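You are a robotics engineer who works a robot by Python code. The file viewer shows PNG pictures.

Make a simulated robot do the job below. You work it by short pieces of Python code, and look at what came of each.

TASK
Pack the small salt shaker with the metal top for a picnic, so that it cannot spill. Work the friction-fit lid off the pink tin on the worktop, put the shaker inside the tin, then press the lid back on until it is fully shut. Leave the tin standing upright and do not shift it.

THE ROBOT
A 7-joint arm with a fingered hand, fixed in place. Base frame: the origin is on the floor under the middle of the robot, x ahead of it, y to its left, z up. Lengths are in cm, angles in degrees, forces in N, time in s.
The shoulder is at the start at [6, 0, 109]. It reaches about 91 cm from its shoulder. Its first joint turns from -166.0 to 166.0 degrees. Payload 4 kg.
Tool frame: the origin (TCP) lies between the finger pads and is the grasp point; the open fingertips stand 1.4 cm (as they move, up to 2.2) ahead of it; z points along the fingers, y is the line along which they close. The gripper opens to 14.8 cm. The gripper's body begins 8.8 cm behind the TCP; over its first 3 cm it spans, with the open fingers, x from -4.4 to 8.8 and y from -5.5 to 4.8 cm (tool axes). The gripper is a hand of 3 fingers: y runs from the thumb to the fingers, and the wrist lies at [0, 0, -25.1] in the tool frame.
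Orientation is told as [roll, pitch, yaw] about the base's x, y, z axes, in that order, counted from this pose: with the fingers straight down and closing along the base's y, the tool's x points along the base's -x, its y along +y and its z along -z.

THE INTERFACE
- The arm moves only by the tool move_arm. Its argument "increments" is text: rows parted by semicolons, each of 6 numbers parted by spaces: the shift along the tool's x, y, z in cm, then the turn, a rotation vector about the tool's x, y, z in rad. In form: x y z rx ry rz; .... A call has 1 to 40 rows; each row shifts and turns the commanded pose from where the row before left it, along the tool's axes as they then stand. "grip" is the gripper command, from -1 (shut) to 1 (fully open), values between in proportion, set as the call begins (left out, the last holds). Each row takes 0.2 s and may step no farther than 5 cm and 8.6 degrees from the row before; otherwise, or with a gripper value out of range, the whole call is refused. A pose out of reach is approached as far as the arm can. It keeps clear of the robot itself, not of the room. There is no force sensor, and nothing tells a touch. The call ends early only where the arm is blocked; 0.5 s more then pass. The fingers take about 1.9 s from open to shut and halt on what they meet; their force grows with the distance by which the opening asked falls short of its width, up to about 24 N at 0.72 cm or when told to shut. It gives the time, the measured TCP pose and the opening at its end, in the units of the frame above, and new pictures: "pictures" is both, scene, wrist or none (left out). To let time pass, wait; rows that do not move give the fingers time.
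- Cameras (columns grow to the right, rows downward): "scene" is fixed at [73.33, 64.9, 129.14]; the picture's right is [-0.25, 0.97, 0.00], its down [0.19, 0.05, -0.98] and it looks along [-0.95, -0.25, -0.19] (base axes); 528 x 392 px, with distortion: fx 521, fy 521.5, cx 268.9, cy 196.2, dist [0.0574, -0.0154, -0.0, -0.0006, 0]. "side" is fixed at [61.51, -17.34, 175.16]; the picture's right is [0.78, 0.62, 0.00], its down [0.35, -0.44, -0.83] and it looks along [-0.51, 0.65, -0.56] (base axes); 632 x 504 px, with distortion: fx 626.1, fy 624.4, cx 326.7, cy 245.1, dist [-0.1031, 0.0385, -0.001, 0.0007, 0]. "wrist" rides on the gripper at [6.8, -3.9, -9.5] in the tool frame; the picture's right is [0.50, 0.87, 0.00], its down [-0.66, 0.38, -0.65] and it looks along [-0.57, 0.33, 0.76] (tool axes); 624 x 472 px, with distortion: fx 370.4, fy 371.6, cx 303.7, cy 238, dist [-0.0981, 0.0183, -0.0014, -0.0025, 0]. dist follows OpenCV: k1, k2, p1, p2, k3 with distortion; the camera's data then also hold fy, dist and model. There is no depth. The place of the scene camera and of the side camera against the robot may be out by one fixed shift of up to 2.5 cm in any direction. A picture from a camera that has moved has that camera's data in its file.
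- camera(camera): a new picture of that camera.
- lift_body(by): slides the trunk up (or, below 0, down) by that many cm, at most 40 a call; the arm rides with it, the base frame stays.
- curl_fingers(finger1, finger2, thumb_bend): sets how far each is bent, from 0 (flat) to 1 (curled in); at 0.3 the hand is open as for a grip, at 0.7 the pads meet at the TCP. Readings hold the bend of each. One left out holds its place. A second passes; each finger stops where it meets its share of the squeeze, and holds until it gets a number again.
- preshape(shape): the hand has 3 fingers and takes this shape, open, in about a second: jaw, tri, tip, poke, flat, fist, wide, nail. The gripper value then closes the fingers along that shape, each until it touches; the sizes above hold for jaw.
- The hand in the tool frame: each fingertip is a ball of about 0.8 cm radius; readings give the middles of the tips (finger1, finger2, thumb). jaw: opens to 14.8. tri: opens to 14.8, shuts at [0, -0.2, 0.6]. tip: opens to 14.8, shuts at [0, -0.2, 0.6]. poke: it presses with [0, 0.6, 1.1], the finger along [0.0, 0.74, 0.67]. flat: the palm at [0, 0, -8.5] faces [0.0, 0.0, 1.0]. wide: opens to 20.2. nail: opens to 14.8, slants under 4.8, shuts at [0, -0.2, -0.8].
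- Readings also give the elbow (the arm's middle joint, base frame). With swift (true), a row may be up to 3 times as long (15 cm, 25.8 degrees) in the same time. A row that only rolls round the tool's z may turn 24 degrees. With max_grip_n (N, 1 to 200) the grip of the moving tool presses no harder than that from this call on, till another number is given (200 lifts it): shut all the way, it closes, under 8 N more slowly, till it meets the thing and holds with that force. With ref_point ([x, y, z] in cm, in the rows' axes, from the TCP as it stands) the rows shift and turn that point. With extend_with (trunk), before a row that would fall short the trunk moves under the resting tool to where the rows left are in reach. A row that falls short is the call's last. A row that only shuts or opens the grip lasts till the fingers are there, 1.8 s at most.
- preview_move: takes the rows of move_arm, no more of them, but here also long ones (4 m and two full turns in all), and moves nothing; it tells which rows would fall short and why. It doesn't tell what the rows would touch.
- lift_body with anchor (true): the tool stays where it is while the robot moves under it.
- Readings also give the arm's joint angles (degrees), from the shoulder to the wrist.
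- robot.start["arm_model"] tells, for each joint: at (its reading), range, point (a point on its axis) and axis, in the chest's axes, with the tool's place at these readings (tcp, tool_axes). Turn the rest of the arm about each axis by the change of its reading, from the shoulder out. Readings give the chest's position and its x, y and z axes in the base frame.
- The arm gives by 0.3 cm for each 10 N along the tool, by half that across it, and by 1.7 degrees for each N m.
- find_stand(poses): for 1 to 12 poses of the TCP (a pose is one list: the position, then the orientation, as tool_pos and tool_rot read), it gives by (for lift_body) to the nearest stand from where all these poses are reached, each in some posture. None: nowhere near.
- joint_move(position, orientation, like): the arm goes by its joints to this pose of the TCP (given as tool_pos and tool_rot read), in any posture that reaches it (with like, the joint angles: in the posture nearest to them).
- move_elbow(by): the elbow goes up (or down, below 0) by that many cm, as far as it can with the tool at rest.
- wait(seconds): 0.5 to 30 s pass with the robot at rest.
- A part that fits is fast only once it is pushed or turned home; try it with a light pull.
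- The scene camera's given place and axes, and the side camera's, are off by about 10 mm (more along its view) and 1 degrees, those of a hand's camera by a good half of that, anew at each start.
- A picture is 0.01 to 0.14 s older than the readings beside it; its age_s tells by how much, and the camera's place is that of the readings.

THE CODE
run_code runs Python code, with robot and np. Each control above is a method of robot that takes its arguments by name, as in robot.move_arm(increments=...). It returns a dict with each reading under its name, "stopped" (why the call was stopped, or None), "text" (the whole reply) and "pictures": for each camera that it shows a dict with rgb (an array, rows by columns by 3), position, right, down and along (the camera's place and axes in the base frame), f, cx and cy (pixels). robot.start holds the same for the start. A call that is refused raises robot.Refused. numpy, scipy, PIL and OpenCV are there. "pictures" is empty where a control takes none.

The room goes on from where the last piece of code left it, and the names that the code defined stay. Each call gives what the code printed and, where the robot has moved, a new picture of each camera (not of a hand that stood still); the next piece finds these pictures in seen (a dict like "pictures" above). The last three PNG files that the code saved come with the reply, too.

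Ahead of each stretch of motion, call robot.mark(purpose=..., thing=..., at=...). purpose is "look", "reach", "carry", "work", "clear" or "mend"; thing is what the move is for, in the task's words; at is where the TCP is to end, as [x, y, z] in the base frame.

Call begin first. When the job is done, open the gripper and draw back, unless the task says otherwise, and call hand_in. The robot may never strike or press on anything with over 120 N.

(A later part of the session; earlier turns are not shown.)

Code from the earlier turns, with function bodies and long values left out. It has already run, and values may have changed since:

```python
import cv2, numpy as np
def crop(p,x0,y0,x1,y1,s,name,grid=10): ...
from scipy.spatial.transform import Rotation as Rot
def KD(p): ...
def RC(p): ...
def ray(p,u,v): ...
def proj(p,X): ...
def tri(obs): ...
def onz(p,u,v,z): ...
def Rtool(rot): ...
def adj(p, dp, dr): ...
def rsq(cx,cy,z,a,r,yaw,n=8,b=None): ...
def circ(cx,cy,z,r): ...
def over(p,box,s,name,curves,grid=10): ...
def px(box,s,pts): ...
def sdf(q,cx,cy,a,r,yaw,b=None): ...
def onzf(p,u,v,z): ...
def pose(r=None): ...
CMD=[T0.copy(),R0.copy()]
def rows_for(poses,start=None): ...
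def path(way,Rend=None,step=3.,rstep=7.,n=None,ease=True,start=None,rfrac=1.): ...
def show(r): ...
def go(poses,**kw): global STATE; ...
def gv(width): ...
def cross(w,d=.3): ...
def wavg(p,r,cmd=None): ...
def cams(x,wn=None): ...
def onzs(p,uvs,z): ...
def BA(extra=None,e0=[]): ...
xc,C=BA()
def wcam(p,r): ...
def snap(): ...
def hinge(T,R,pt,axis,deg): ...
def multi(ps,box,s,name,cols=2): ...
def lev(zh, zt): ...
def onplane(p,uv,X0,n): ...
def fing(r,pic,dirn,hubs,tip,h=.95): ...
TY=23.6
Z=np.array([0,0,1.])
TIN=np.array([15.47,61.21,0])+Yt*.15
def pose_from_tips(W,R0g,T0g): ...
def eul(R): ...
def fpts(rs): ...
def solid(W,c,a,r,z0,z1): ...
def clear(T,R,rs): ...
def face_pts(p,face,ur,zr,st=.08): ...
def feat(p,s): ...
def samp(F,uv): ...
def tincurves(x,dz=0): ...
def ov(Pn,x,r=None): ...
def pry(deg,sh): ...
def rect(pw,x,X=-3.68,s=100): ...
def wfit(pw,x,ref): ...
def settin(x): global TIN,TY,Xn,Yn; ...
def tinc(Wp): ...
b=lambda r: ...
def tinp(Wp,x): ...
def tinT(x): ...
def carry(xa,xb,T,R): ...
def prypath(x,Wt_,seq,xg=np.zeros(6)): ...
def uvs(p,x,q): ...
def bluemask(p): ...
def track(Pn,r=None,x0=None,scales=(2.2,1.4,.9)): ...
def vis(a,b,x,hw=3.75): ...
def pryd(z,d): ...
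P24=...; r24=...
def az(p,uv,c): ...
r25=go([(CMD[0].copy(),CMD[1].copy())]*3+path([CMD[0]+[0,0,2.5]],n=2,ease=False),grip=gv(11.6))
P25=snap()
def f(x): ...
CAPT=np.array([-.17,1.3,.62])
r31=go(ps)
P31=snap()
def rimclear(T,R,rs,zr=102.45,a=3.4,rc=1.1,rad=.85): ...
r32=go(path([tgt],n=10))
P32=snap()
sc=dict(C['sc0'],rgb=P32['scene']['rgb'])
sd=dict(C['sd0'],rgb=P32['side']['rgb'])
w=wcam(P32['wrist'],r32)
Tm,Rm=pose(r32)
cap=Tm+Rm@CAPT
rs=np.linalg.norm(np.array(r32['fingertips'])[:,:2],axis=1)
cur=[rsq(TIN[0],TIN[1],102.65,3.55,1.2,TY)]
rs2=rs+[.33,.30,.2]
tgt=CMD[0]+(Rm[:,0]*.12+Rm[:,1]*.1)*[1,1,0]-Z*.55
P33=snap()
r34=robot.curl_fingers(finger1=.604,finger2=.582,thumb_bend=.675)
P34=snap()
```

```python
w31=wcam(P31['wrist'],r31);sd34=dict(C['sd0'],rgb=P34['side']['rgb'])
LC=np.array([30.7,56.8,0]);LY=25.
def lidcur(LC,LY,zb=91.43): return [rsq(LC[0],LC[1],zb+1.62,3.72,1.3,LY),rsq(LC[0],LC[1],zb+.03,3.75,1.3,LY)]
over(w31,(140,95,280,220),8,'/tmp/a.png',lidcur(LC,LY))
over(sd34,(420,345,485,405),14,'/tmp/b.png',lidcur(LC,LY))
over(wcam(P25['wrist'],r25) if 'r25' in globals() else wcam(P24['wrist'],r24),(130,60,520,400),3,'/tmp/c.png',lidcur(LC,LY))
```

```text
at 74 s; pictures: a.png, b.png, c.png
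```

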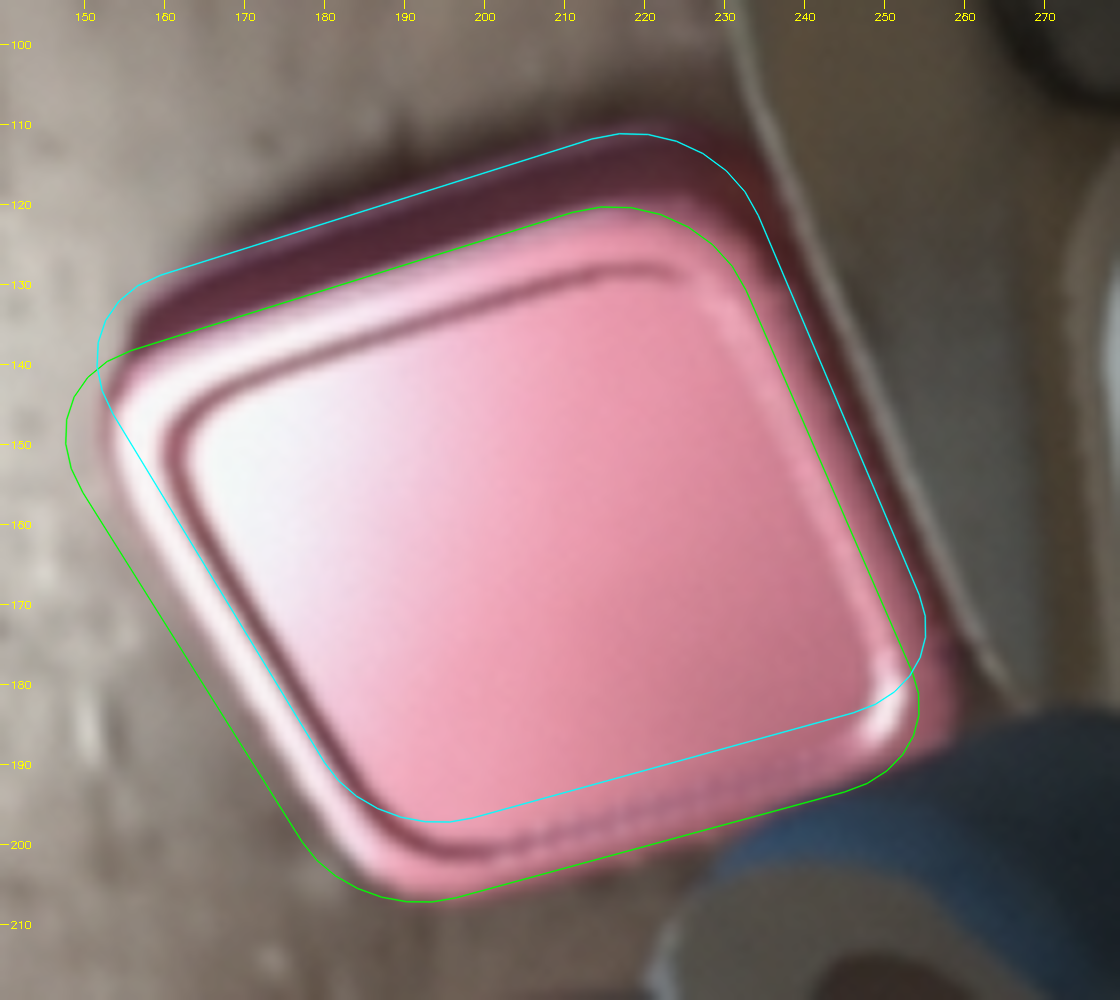

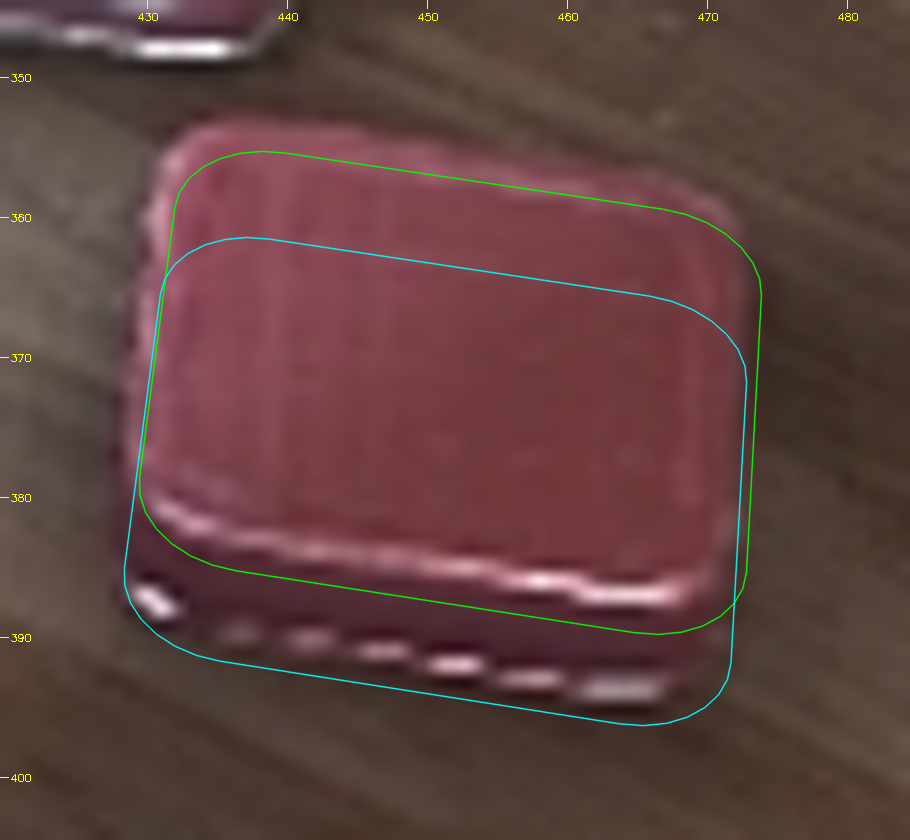

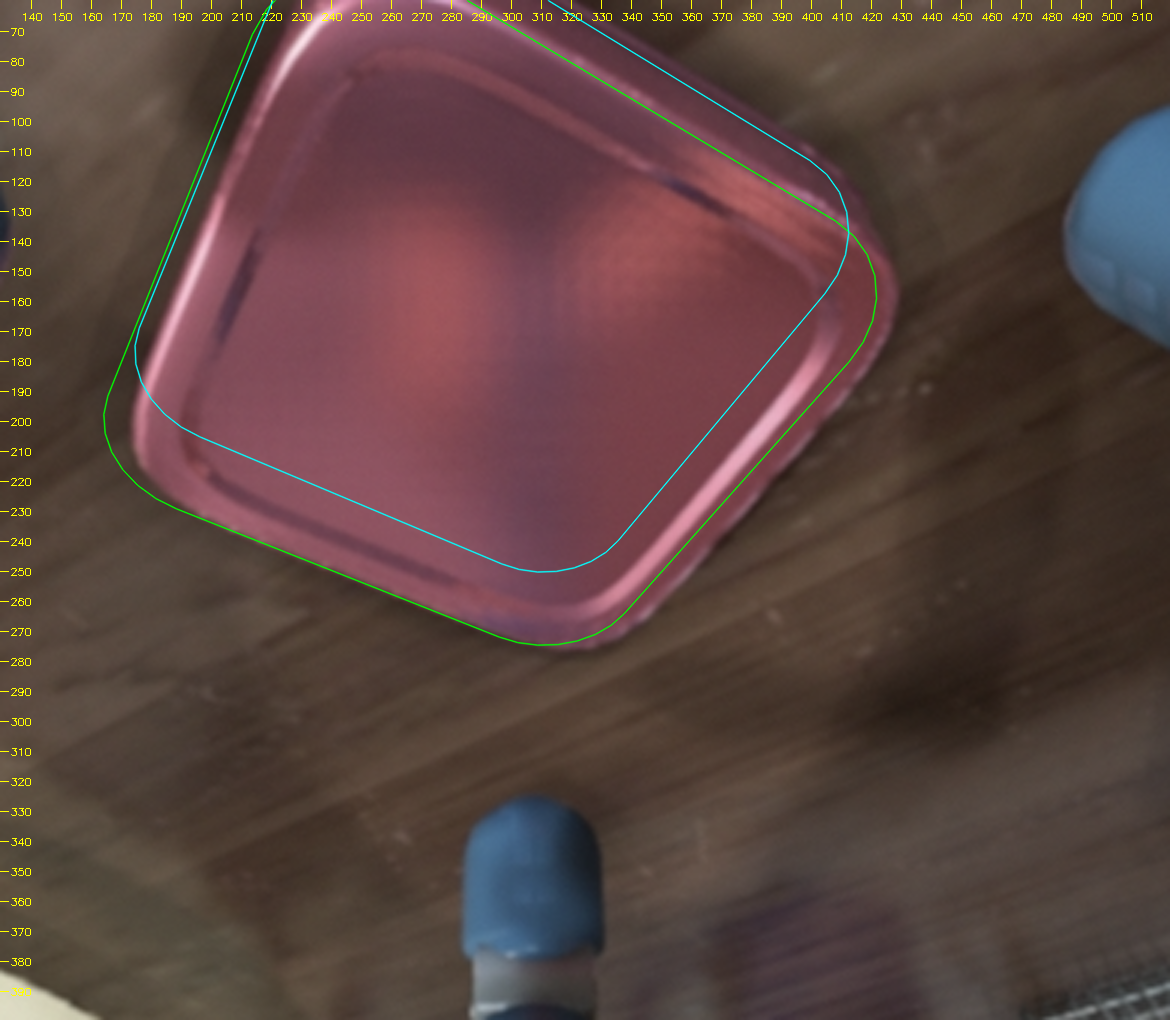

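```python
tgt=CMD[0]+Z*3.9
robot.mark(purpose='clear',thing='salt shaker with the metal top',at=[float(v) for v in tgt])
r35=go(path([tgt],n=5))
P35=snap()
sc=dict(C['sc0'],rgb=P35['scene']['rgb']);sd=dict(C['sd0'],rgb=P35['side']['rgb']);w=wcam(P35['wrist'],r35)
cur=[rsq(TIN[0],TIN[1],102.65,3.55,1.2,TY)]
over(sc,(320,290,460,392),7,'/tmp/a.png',cur)
over(sd,(385,250,470,360),8,'/tmp/b.png',cur)
over(w,(180,40,460,330),4,'/tmp/c.png',cur)
```

```text
{'stopped': None, 'time': 75.5, 'tool_pos': [20.1, 62.55, 105.77], 'tool_rot': [5.1, 0.1, -20.1], 'gripper_width': 2.05, 'bend': [0.6, 0.58, 0.67], 'fingertips': [[2.36, 1.25, 0.64], [-2.59, 1.51, 0.58], [0.04, -1.26, 0.56]], 'joint angles': [-78.6, 53.8, -2.6, 45.1, 1.7, 76.1, 6.9], 'elbow': [12.06, 28.71, 132.31]}
at 75 s; pictures: scene, wrist, side, a.png, b.png, c.png
```

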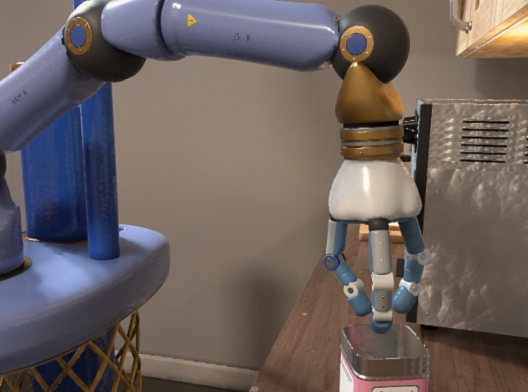

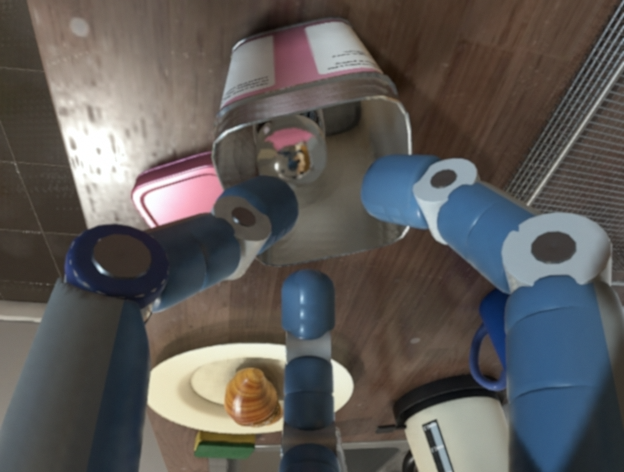

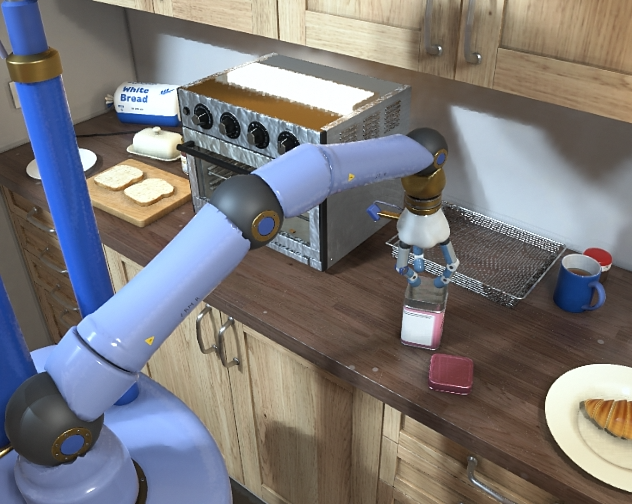

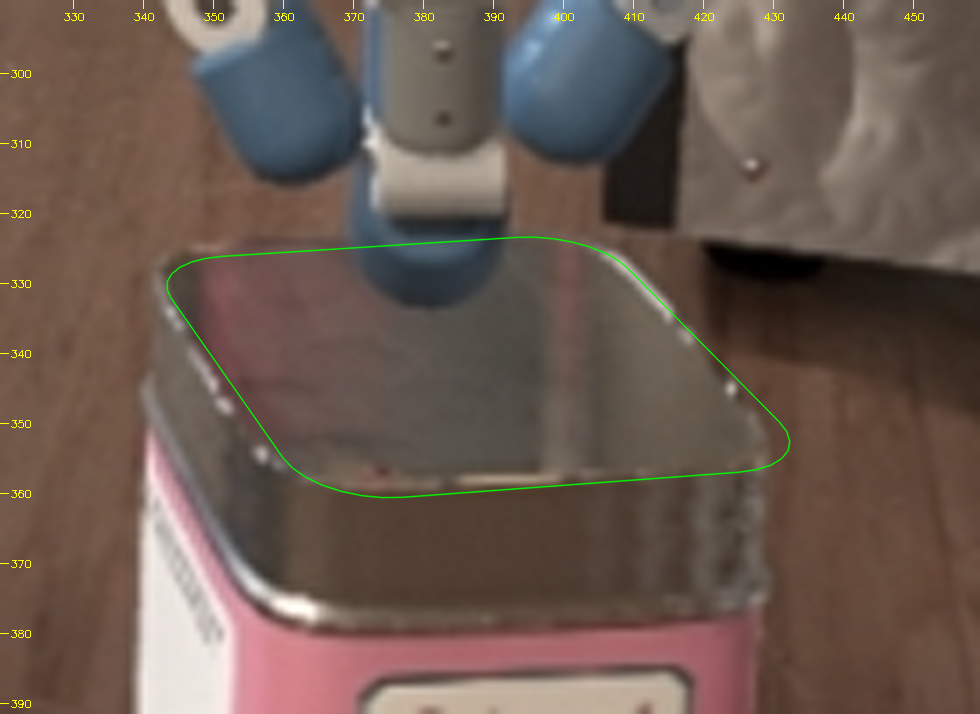

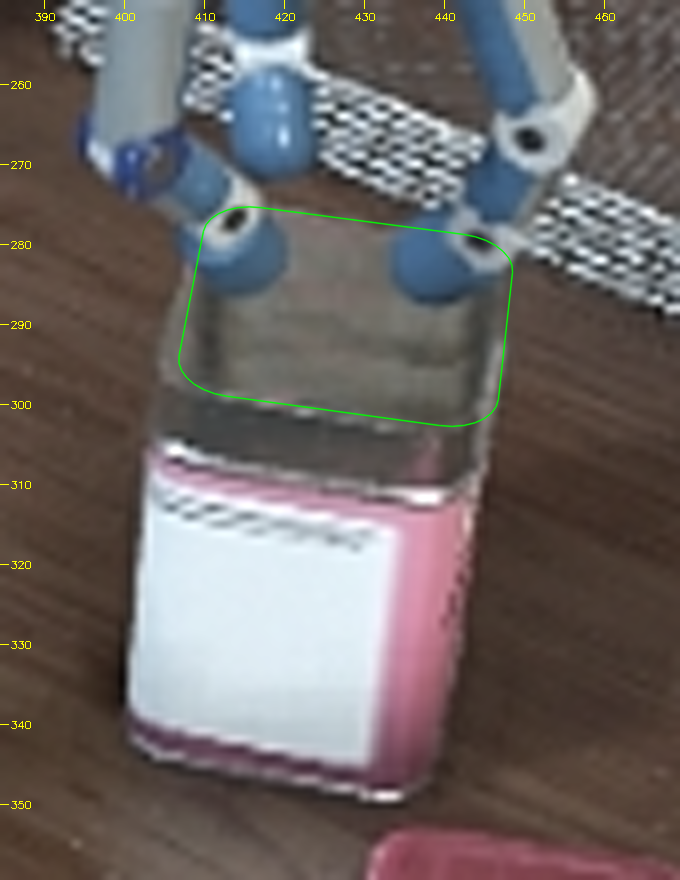

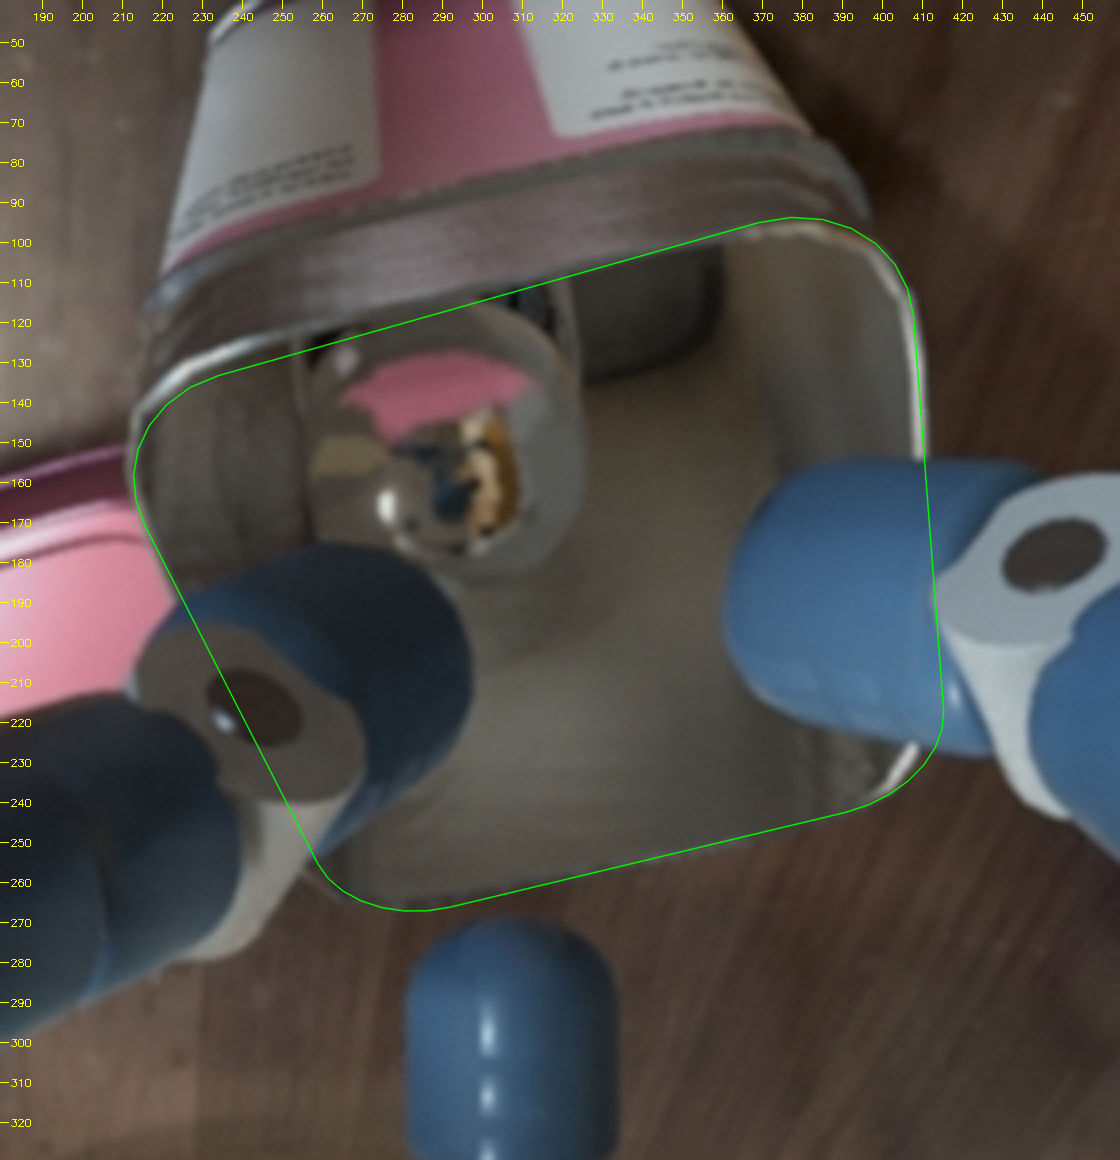

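```python
from scipy.optimize import least_squares
from scipy.ndimage import map_coordinates, gaussian_filter
def hullpts(p,W,n=120):
    uv=proj(p,W).astype(np.float32);h=cv2.convexHull(uv)[:,0].astype(float);h=np.vstack([h,h[:1]])
    s=np.r_[0,np.cumsum(np.linalg.norm(np.diff(h,axis=0),axis=1))];t=np.linspace(0,s[-1],n,endpoint=False)
    q=np.c_[np.interp(t,s,h[:,0]),np.interp(t,s,h[:,1])];d=np.roll(q,-1,0)-np.roll(q,1,0);nr=np.c_[d[:,1],-d[:,0]];nr/=np.linalg.norm(nr,axis=1)[:,None]
    if ((q-q.mean(0))*nr).sum()<0: nr=-nr
    return q,nr
def dense(c,k=4):
    return np.vstack([c[i]+(c[i+1]-c[i])*t for i in range(len(c)-1) for t in np.arange(k)/k])
def rededges(p,W,rng=8,thr=1.):
    im=p['rgb'].astype(float);ch=gaussian_filter((im[...,0]+im[...,2]*.6-1.6*im[...,1])/(im.sum(2)/3+25),.7)
    q,nr=hullpts(p,W);ts=np.arange(-rng,rng+.01,.25);out=[]
    for a,b in zip(q,nr):
        pp=a+ts[:,None]*b
        if pp.min()<1 or pp[:,0].max()>im.shape[1]-2 or pp[:,1].max()>im.shape[0]-2: continue
        v=map_coordinates(ch,[pp[:,1],pp[:,0]],order=1);g=-np.gradient(v);i=g.argmax()
        if g[i]*4>.04*thr and 0<i<len(ts)-1: out.append(pp[i])
    return np.array(out)
def hulld(p,W,E):
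    h=cv2.convexHull(proj(p,W).astype(np.float32)*16)
    return np.array([cv2.pointPolygonTest(h,(float(e[0]*16),float(e[1]*16)),True)/16 for e in E])
def lidW(x): return np.vstack([dense(c) for c in lidcur(x[:2],x[2])])
w25=wcam(P25['wrist'],r25)
x0=np.array([30.52,57.08,25.])
for nm,p,rng in (('w31',w31,5),('sd',sd34,3),('w25',w25,7)):
    E=rededges(p,lidW(x0),rng)
    s=least_squares(lambda x:hulld(p,lidW(x),E),x0,loss='cauchy',f_scale=.7,diff_step=1e-3)
    print(nm,len(E),s.x.round(2),np.median(np.abs(s.fun)).round(2),np.median(s.fun).round(2))
```

```text
w31 97 [30.68 57.08 26.02] 0.71 -0.4
sd 120 [30.26 57.37 22.55] 0.35 -0.23
w25 119 [30.48 56.95 25.34] 1.03 -0.65
at 75 s; pictures: none, as the robot has not moved
```

```python
LC=np.array([30.5,57.08,0]);LY=25.
def axes(y): X=np.array([np.cos(np.radians(y)),np.sin(np.radians(y)),0]);return X,np.array([-X[1],X[0],0])
Xl,Yl=axes(LY)
Rl=Rot.from_rotvec(np.radians(2.)*np.array([.974,-.225,0])).as_matrix()@Rtool([0,0,LY])
print(eul(Rl))
GL=LC-Yl*.6+Z*92.8
tips=np.array([[4.35,2.5,.58],[-4.35,2.5,.58],[0,-3.75,.58]])
print((GL+tips@Rl.T)[:,2]-91.2)
OFFL=np.array([.35,.05,.07])
pre=GL-OFFL+Z*3.5
T=CMD[0]
ps=path([np.r_[pre[:2]*.9+T[:2]*.1,106.2],pre],Rend=Rl,n=14,rfrac=.7)
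print(robot.preview_move(increments=rows_for(ps))['text'])
for i,(p,R) in enumerate(ps):
    r_=min(6.7,2.7+ (i+1)*.2*3.9)
    print(p.round(1),clear(p,R,[r_]*3)[:,:2].min(1))
ps2=ps+[(GL,Rl),(GL+Z*13,Rl)]+[(TIN-Yl*.6+Z*z,Rl) for z in (105.5,106.5,107.5,108.5,102)]
print(robot.preview_move(increments=rows_for(ps2))['text'])
```

```text
[ 1.57555179 -1.23094375 24.98307369]
[0.99562666 1.18252327 0.91727024]
every row is in reach
fingertips at the last pose, as now bent (base frame): [[28.0, 56.7, 95.7], [32.4, 59.0, 95.8], [31.2, 55.4, 95.7]]
[ 20.4  62.2 105.7] [1.74 1.75 1.31]
[ 21.2  61.7 105.8] [1.8  1.83 1.78]
[ 22.3  61.1 105.8] [1.86 2.43 3.09]
[ 23.6  60.3 105.9] [1.91 3.75 5.01]
[ 25.   59.5 106. ] [1.96 5.37 7.24]
[ 26.6  58.6 105.8] [1.8  6.43 8.97]
[ 28.1  57.8 105.2] [ 1.07  7.18 10.43]
[ 29.2  57.2 103.8] [ 0.89  7.51 11.57]
[ 29.7  56.9 102.2] [ 1.88  7.49 12.3 ]
[ 29.9  56.7 100.5] [ 2.12  7.69 12.21]
[30.1 56.7 99. ] [ 2.29  7.8  11.74]
[30.2 56.6 97.8] [ 2.51  7.6  11.48]
[30.3 56.5 96.8] [ 2.61  7.47 11.36]
[30.4 56.5 96.2] [ 2.67  7.41 11.32]
every row is in reach
fingertips at the last pose, as now bent (base frame): [[18.6, 63.4, 101.5], [23.1, 65.6, 101.6], [21.9, 62.0, 101.5]]
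at 75 s; pictures: scene, wrist, side
```

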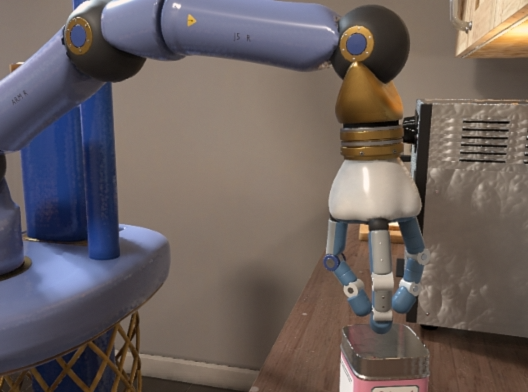

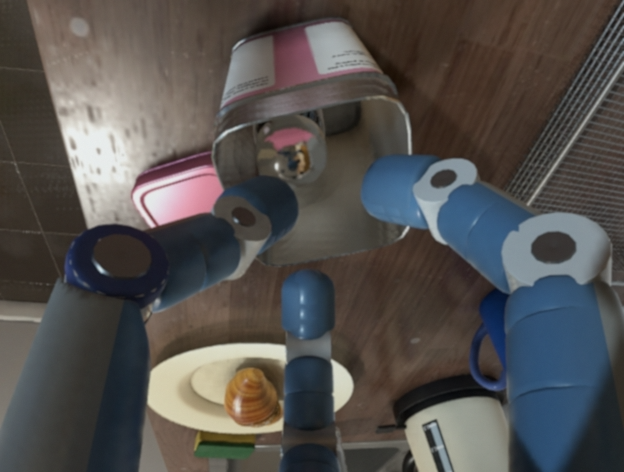

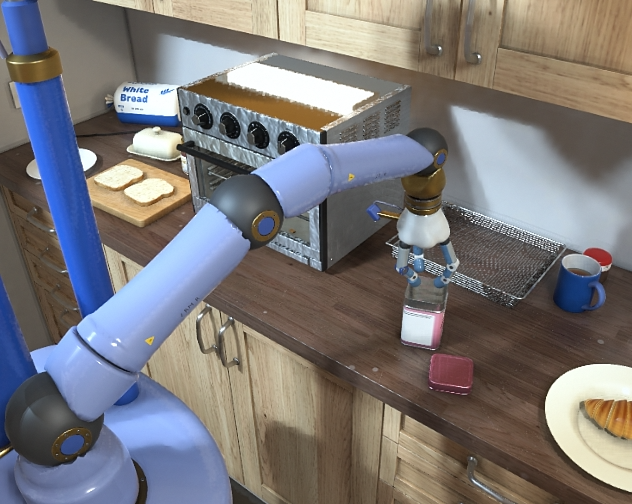

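```python
ps=path([np.r_[pre[:2]+[.7,-.9],107.8],pre],Rend=Rl,n=14,rfrac=.75)
print(min(clear(p,R,[min(6.5,2.7+(i+1)*.78)]*3)[:,:2].min() for i,(p,R) in enumerate(ps)))
pv=robot.preview_move(increments=rows_for(ps));print(pv['text'][:60])
assert 'every row' in pv['text']
robot.mark(purpose='reach',thing='lid of the pink tin',at=[float(v) for v in GL])
r36=go(ps,grip=gv(11.4),max_grip_n=18)
P36=snap()
sc=dict(C['sc0'],rgb=P36['scene']['rgb']);sd=dict(C['sd0'],rgb=P36['side']['rgb']);w=wcam(P36['wrist'],r36)
over(w,(150,10,480,300),3,'/tmp/c.png',lidcur(LC,LY))
cur=[rsq(TIN[0],TIN[1],102.65,3.55,1.2,TY)]
over(sc,(320,290,460,392),7,'/tmp/a.png',cur)
over(sd,(385,260,500,410),7,'/tmp/b.png',cur+lidcur(LC,LY))
```

```text
1.4
every row is in reach
fingertips at the last pose, as now be
{'stopped': None, 'time': 78.6, 'tool_pos': [30.57, 56.56, 96.12], 'tool_rot': [1.7, -1.5, 24.9], 'gripper_width': 11.18, 'bend': [0.39, 0.39, 0.4], 'fingertips': [[5.6, 3.16, 0.55], [-5.61, 3.18, 0.63], [0.03, -6.47, 0.63]], 'joint angles': [-64.4, 55.4, 4.0, 59.1, -3.3, 63.3, -46.8], 'elbow': [18.49, 27.11, 131.29]}
at 79 s; pictures: scene, wrist, side, c.png, a.png, b.png
```

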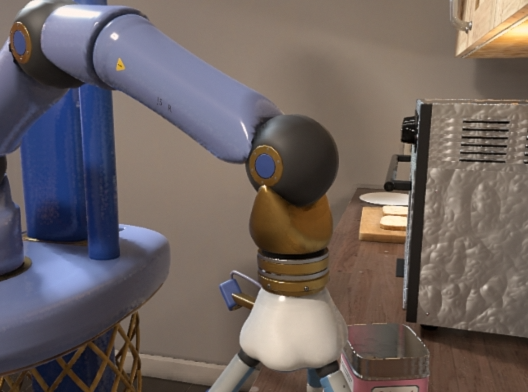

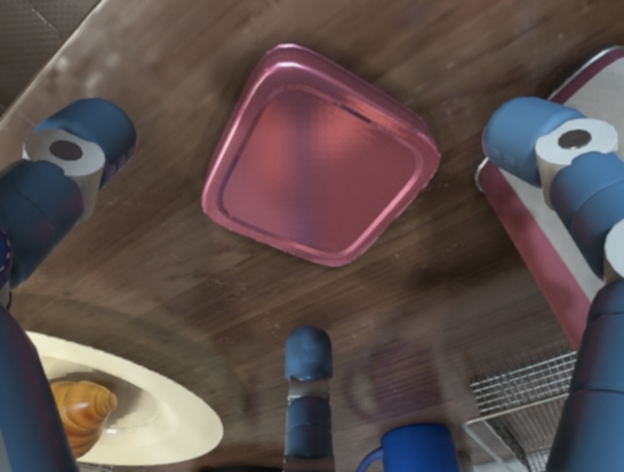

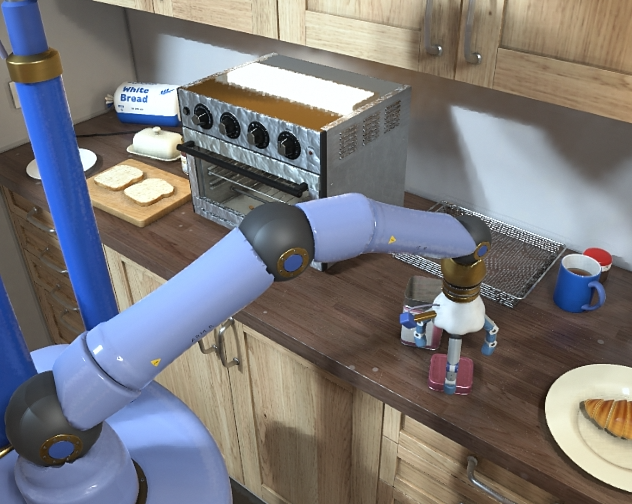

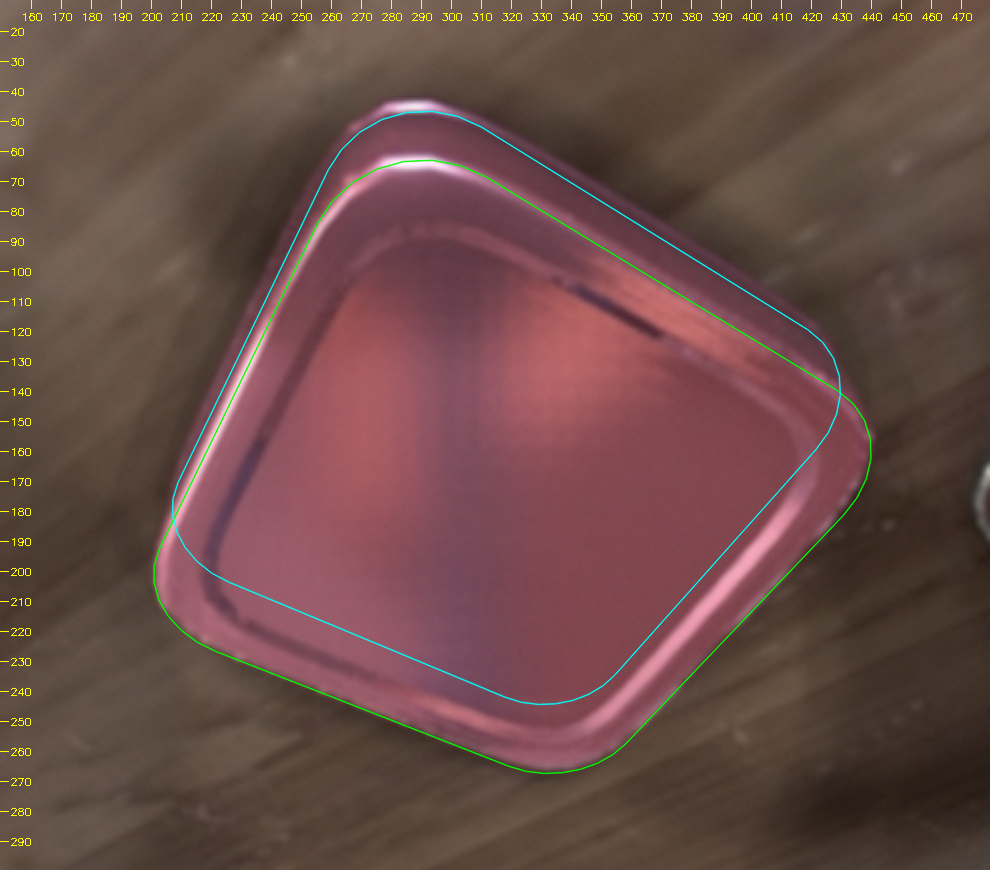

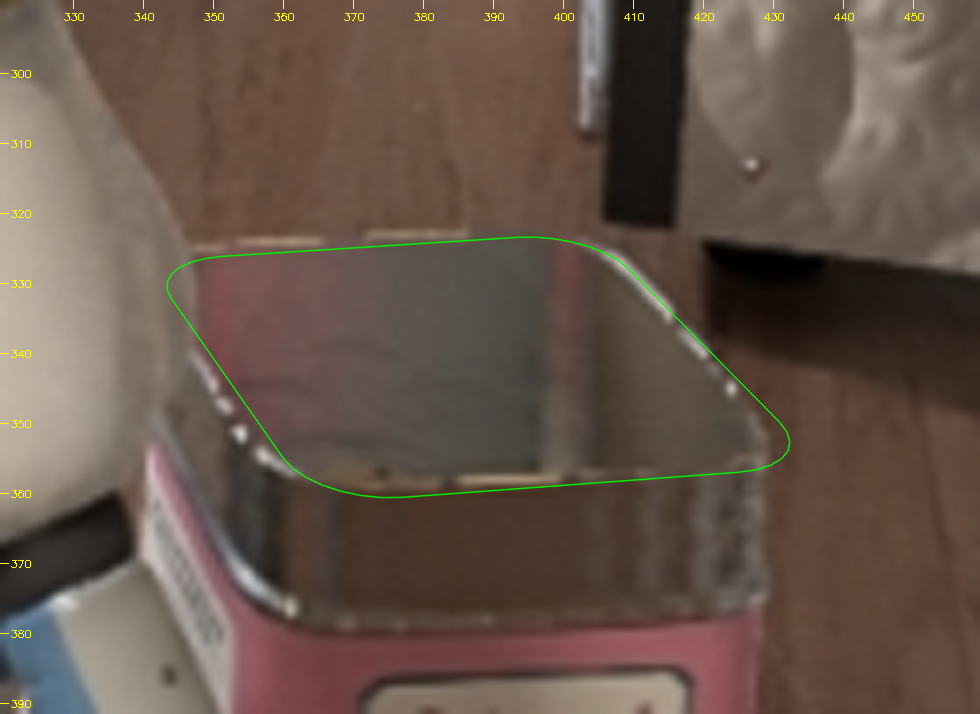

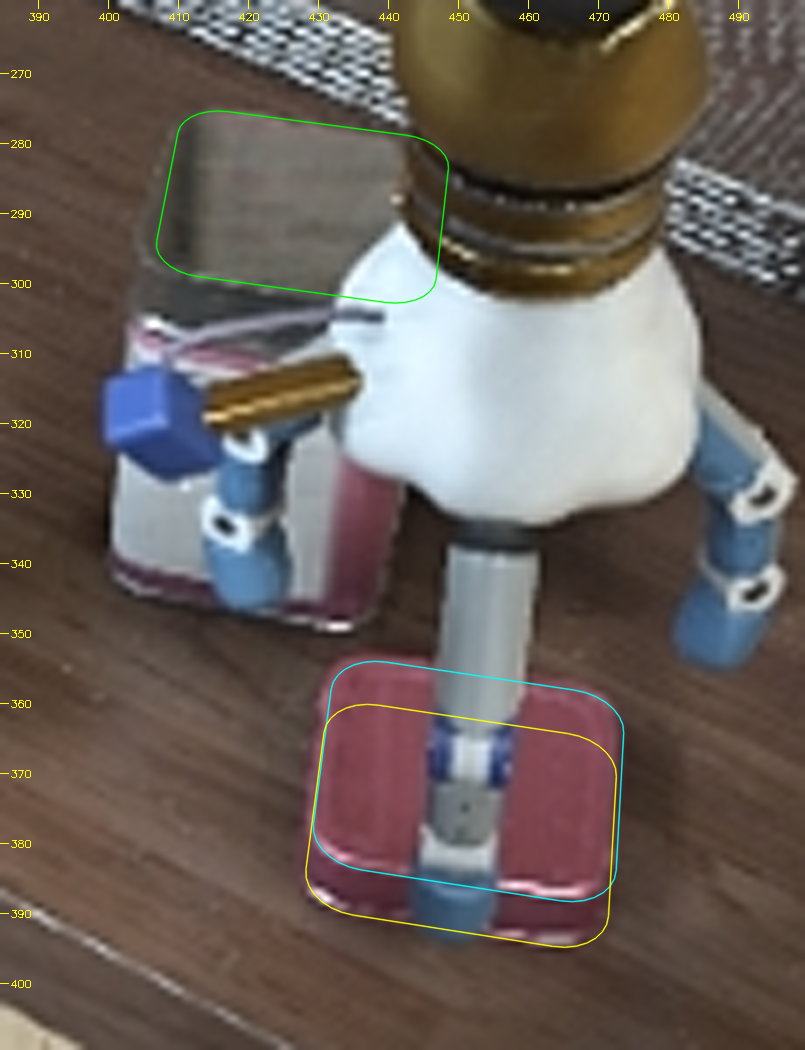

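```python
tgt=CMD[0]+np.array([.06,-.02,-3.36])
r37a=go(path([tgt],n=5))
P37a=snap()
Tm,Rm=pose(r37a);print((Tm+tips@Rm.T)[:,2]-91.2,(Tm-LC)@Xl,(Tm-LC)@Yl)
r37=go([(CMD[0].copy(),CMD[1].copy())],grip=-1,max_grip_n=18)
P37=snap()
w=wcam(P37['wrist'],r37)
over(w,(100,10,520,380),3,'/tmp/c.png',lidcur(LC,LY))
multi([P37a['side'],P37['side']],(405,325,505,410),7,'/tmp/b.png')
```

```text
{'stopped': None, 'time': 80.0, 'tool_pos': [30.73, 56.66, 92.78], 'tool_rot': [1.8, -1.6, 24.9], 'gripper_width': 11.18, 'bend': [0.39, 0.39, 0.4], 'fingertips': [[5.6, 3.16, 0.55], [-5.61, 3.18, 0.63], [0.03, -6.47, 0.63]], 'joint angles': [-64.2, 57.9, 4.1, 60.4, -3.6, 59.5, -46.8], 'elbow': [18.79, 27.57, 129.86]}
[0.95754937 1.20046763 0.88276779] 0.03095112108733538 -0.47785147075575557
{'stopped': None, 'time': 82.7, 'tool_pos': [30.73, 56.66, 92.82], 'tool_rot': [1.8, -1.6, 24.9], 'gripper_width': 7.68, 'bend': [0.46, 0.46, 0.52], 'fingertips': [[4.48, 2.69, 0.6], [-4.42, 2.51, 0.64], [0.01, -3.96, 0.45]], 'joint angles': [-64.2, 57.9, 4.1, 60.4, -3.6, 59.5, -46.8], 'elbow': [18.79, 27.57, 129.86]}
at 83 s; pictures: scene, wrist, side, c.png, t.png, b.png
```

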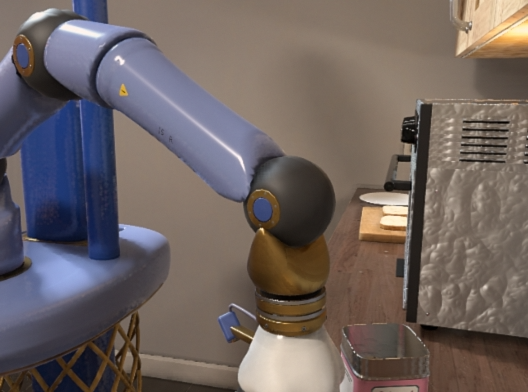

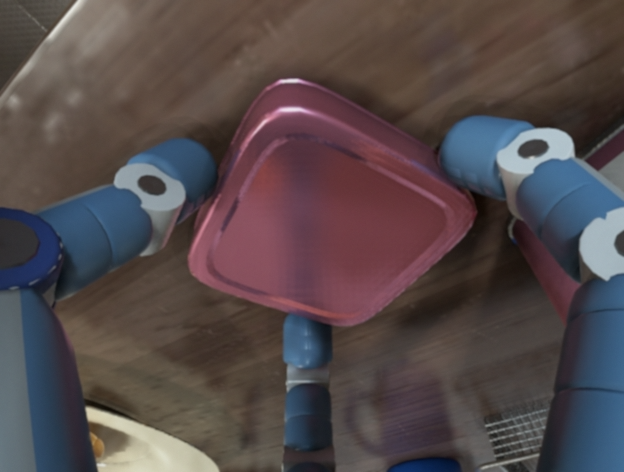

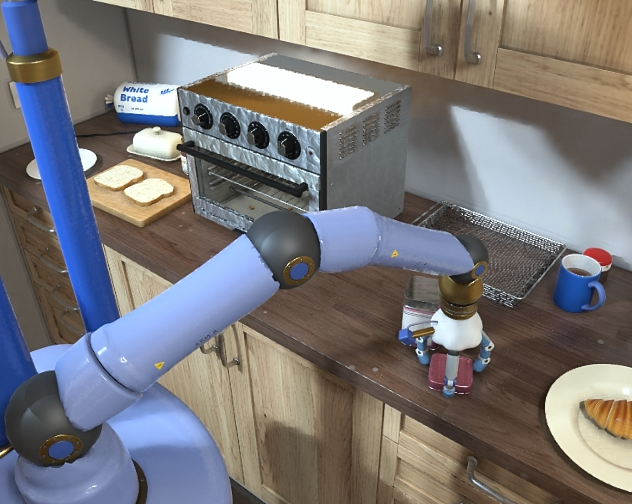

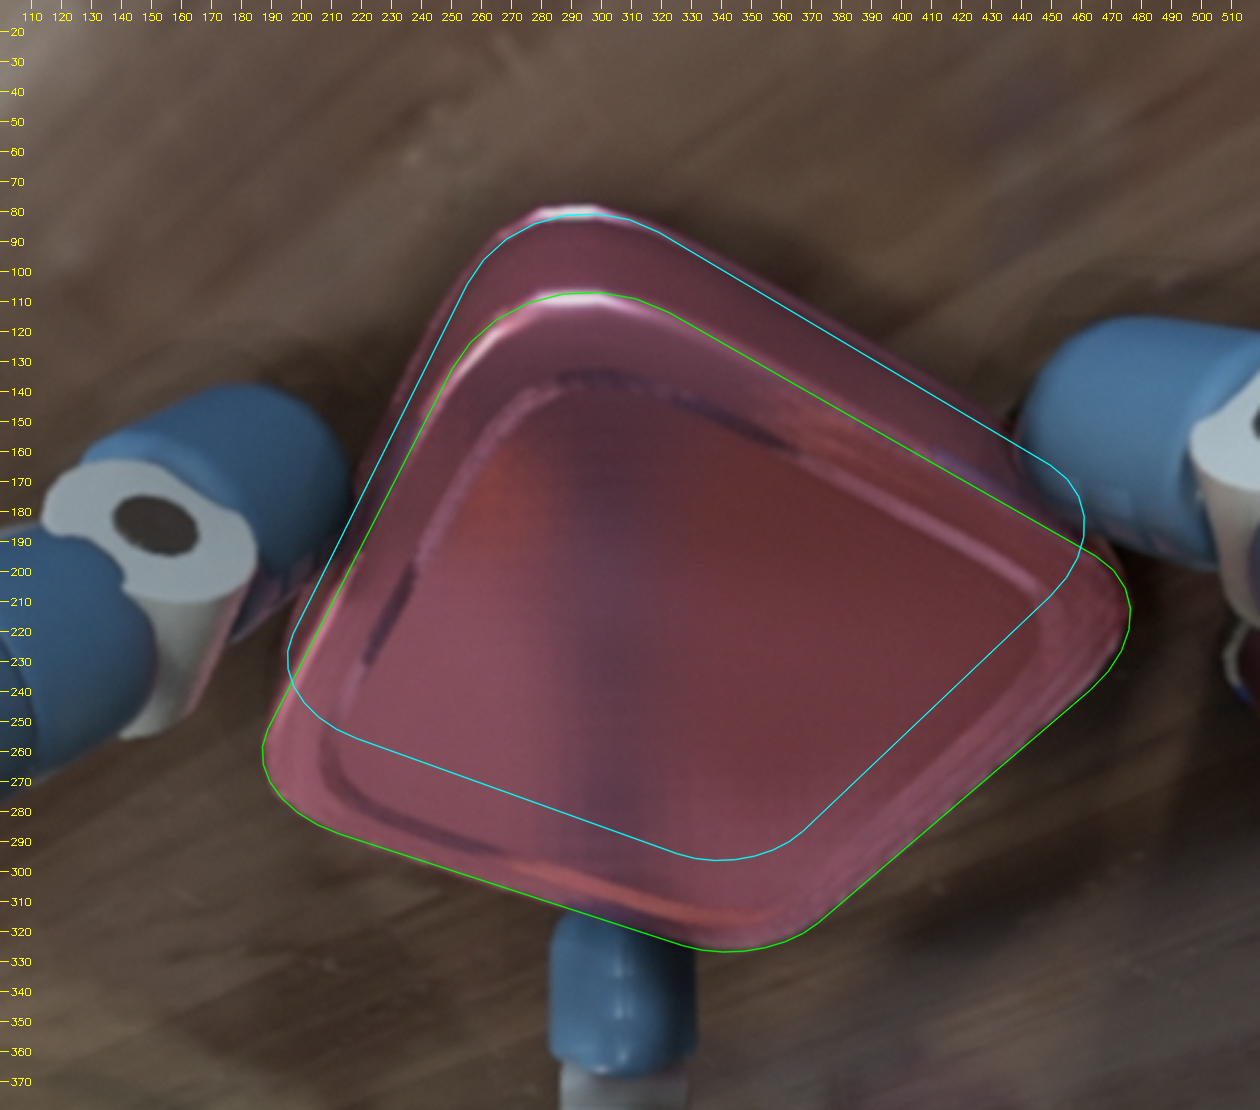

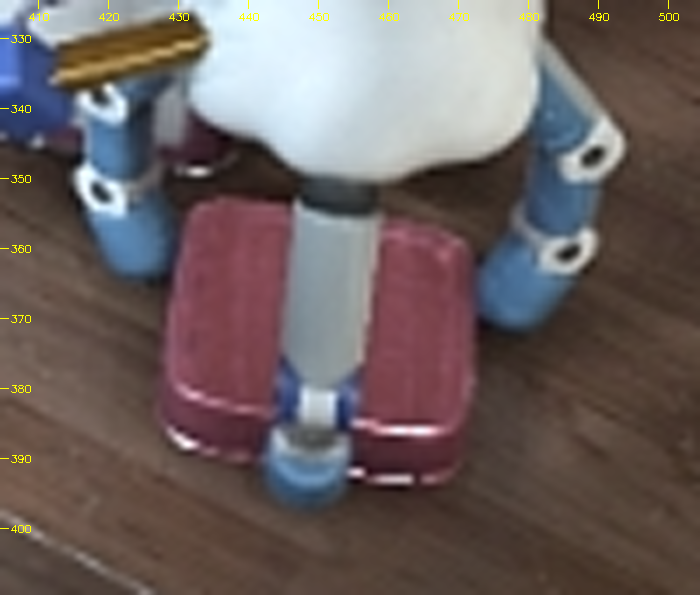

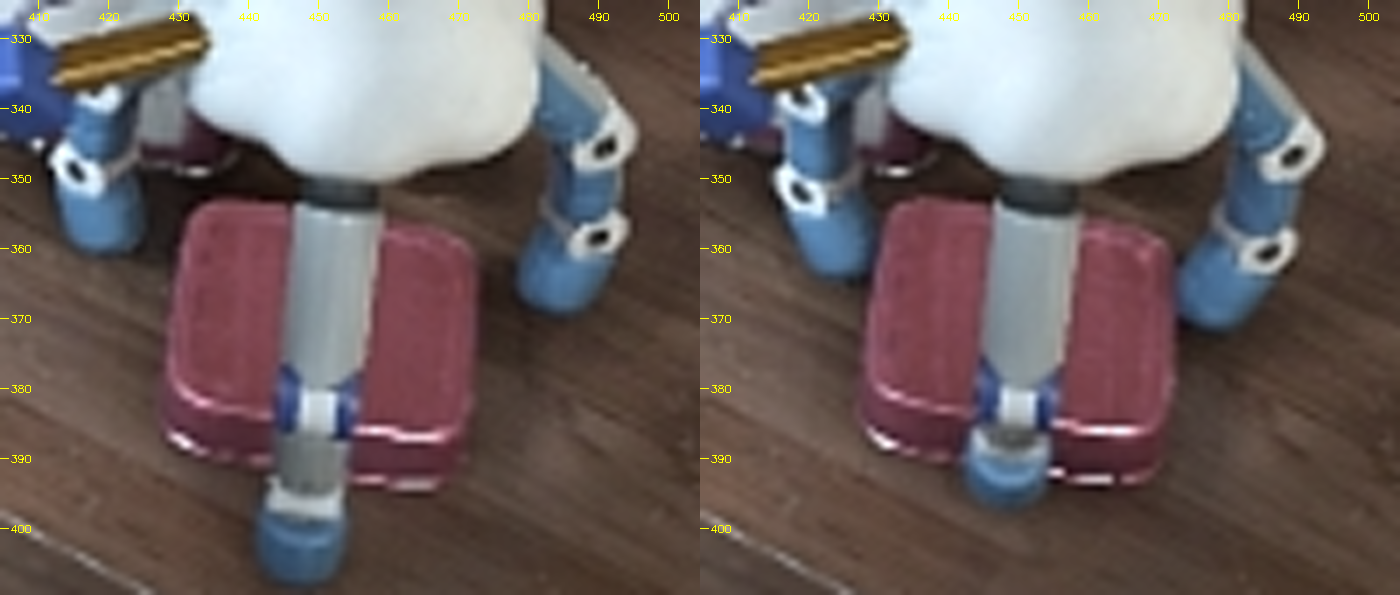

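```python
def avg(cam,n=4): 
    ps=[robot.camera(camera=cam)['pictures'][cam] for _ in range(n)]
    return dict(ps[0],rgb=np.mean([p['rgb'] for p in ps],0).round().astype(np.uint8))
s37=dict(C['sc0'],rgb=avg('scene')['rgb'])
def rim(x,a=3.55,z=102.65): return rsq(x[0],x[1],z,a,1.2,x[2])
xt=[20.5,63.4,24.0]
over(s37,(332,315,438,392),11,'/tmp/a.png',[])
over(s37,(332,315,438,392),11,'/tmp/b.png',[rim(xt)])
over(wcam(P35['wrist'],r35),(200,80,430,280),5,'/tmp/c.png',[rim(xt)])
```

```text
at 83 s; pictures: a.png, b.png, c.png
```

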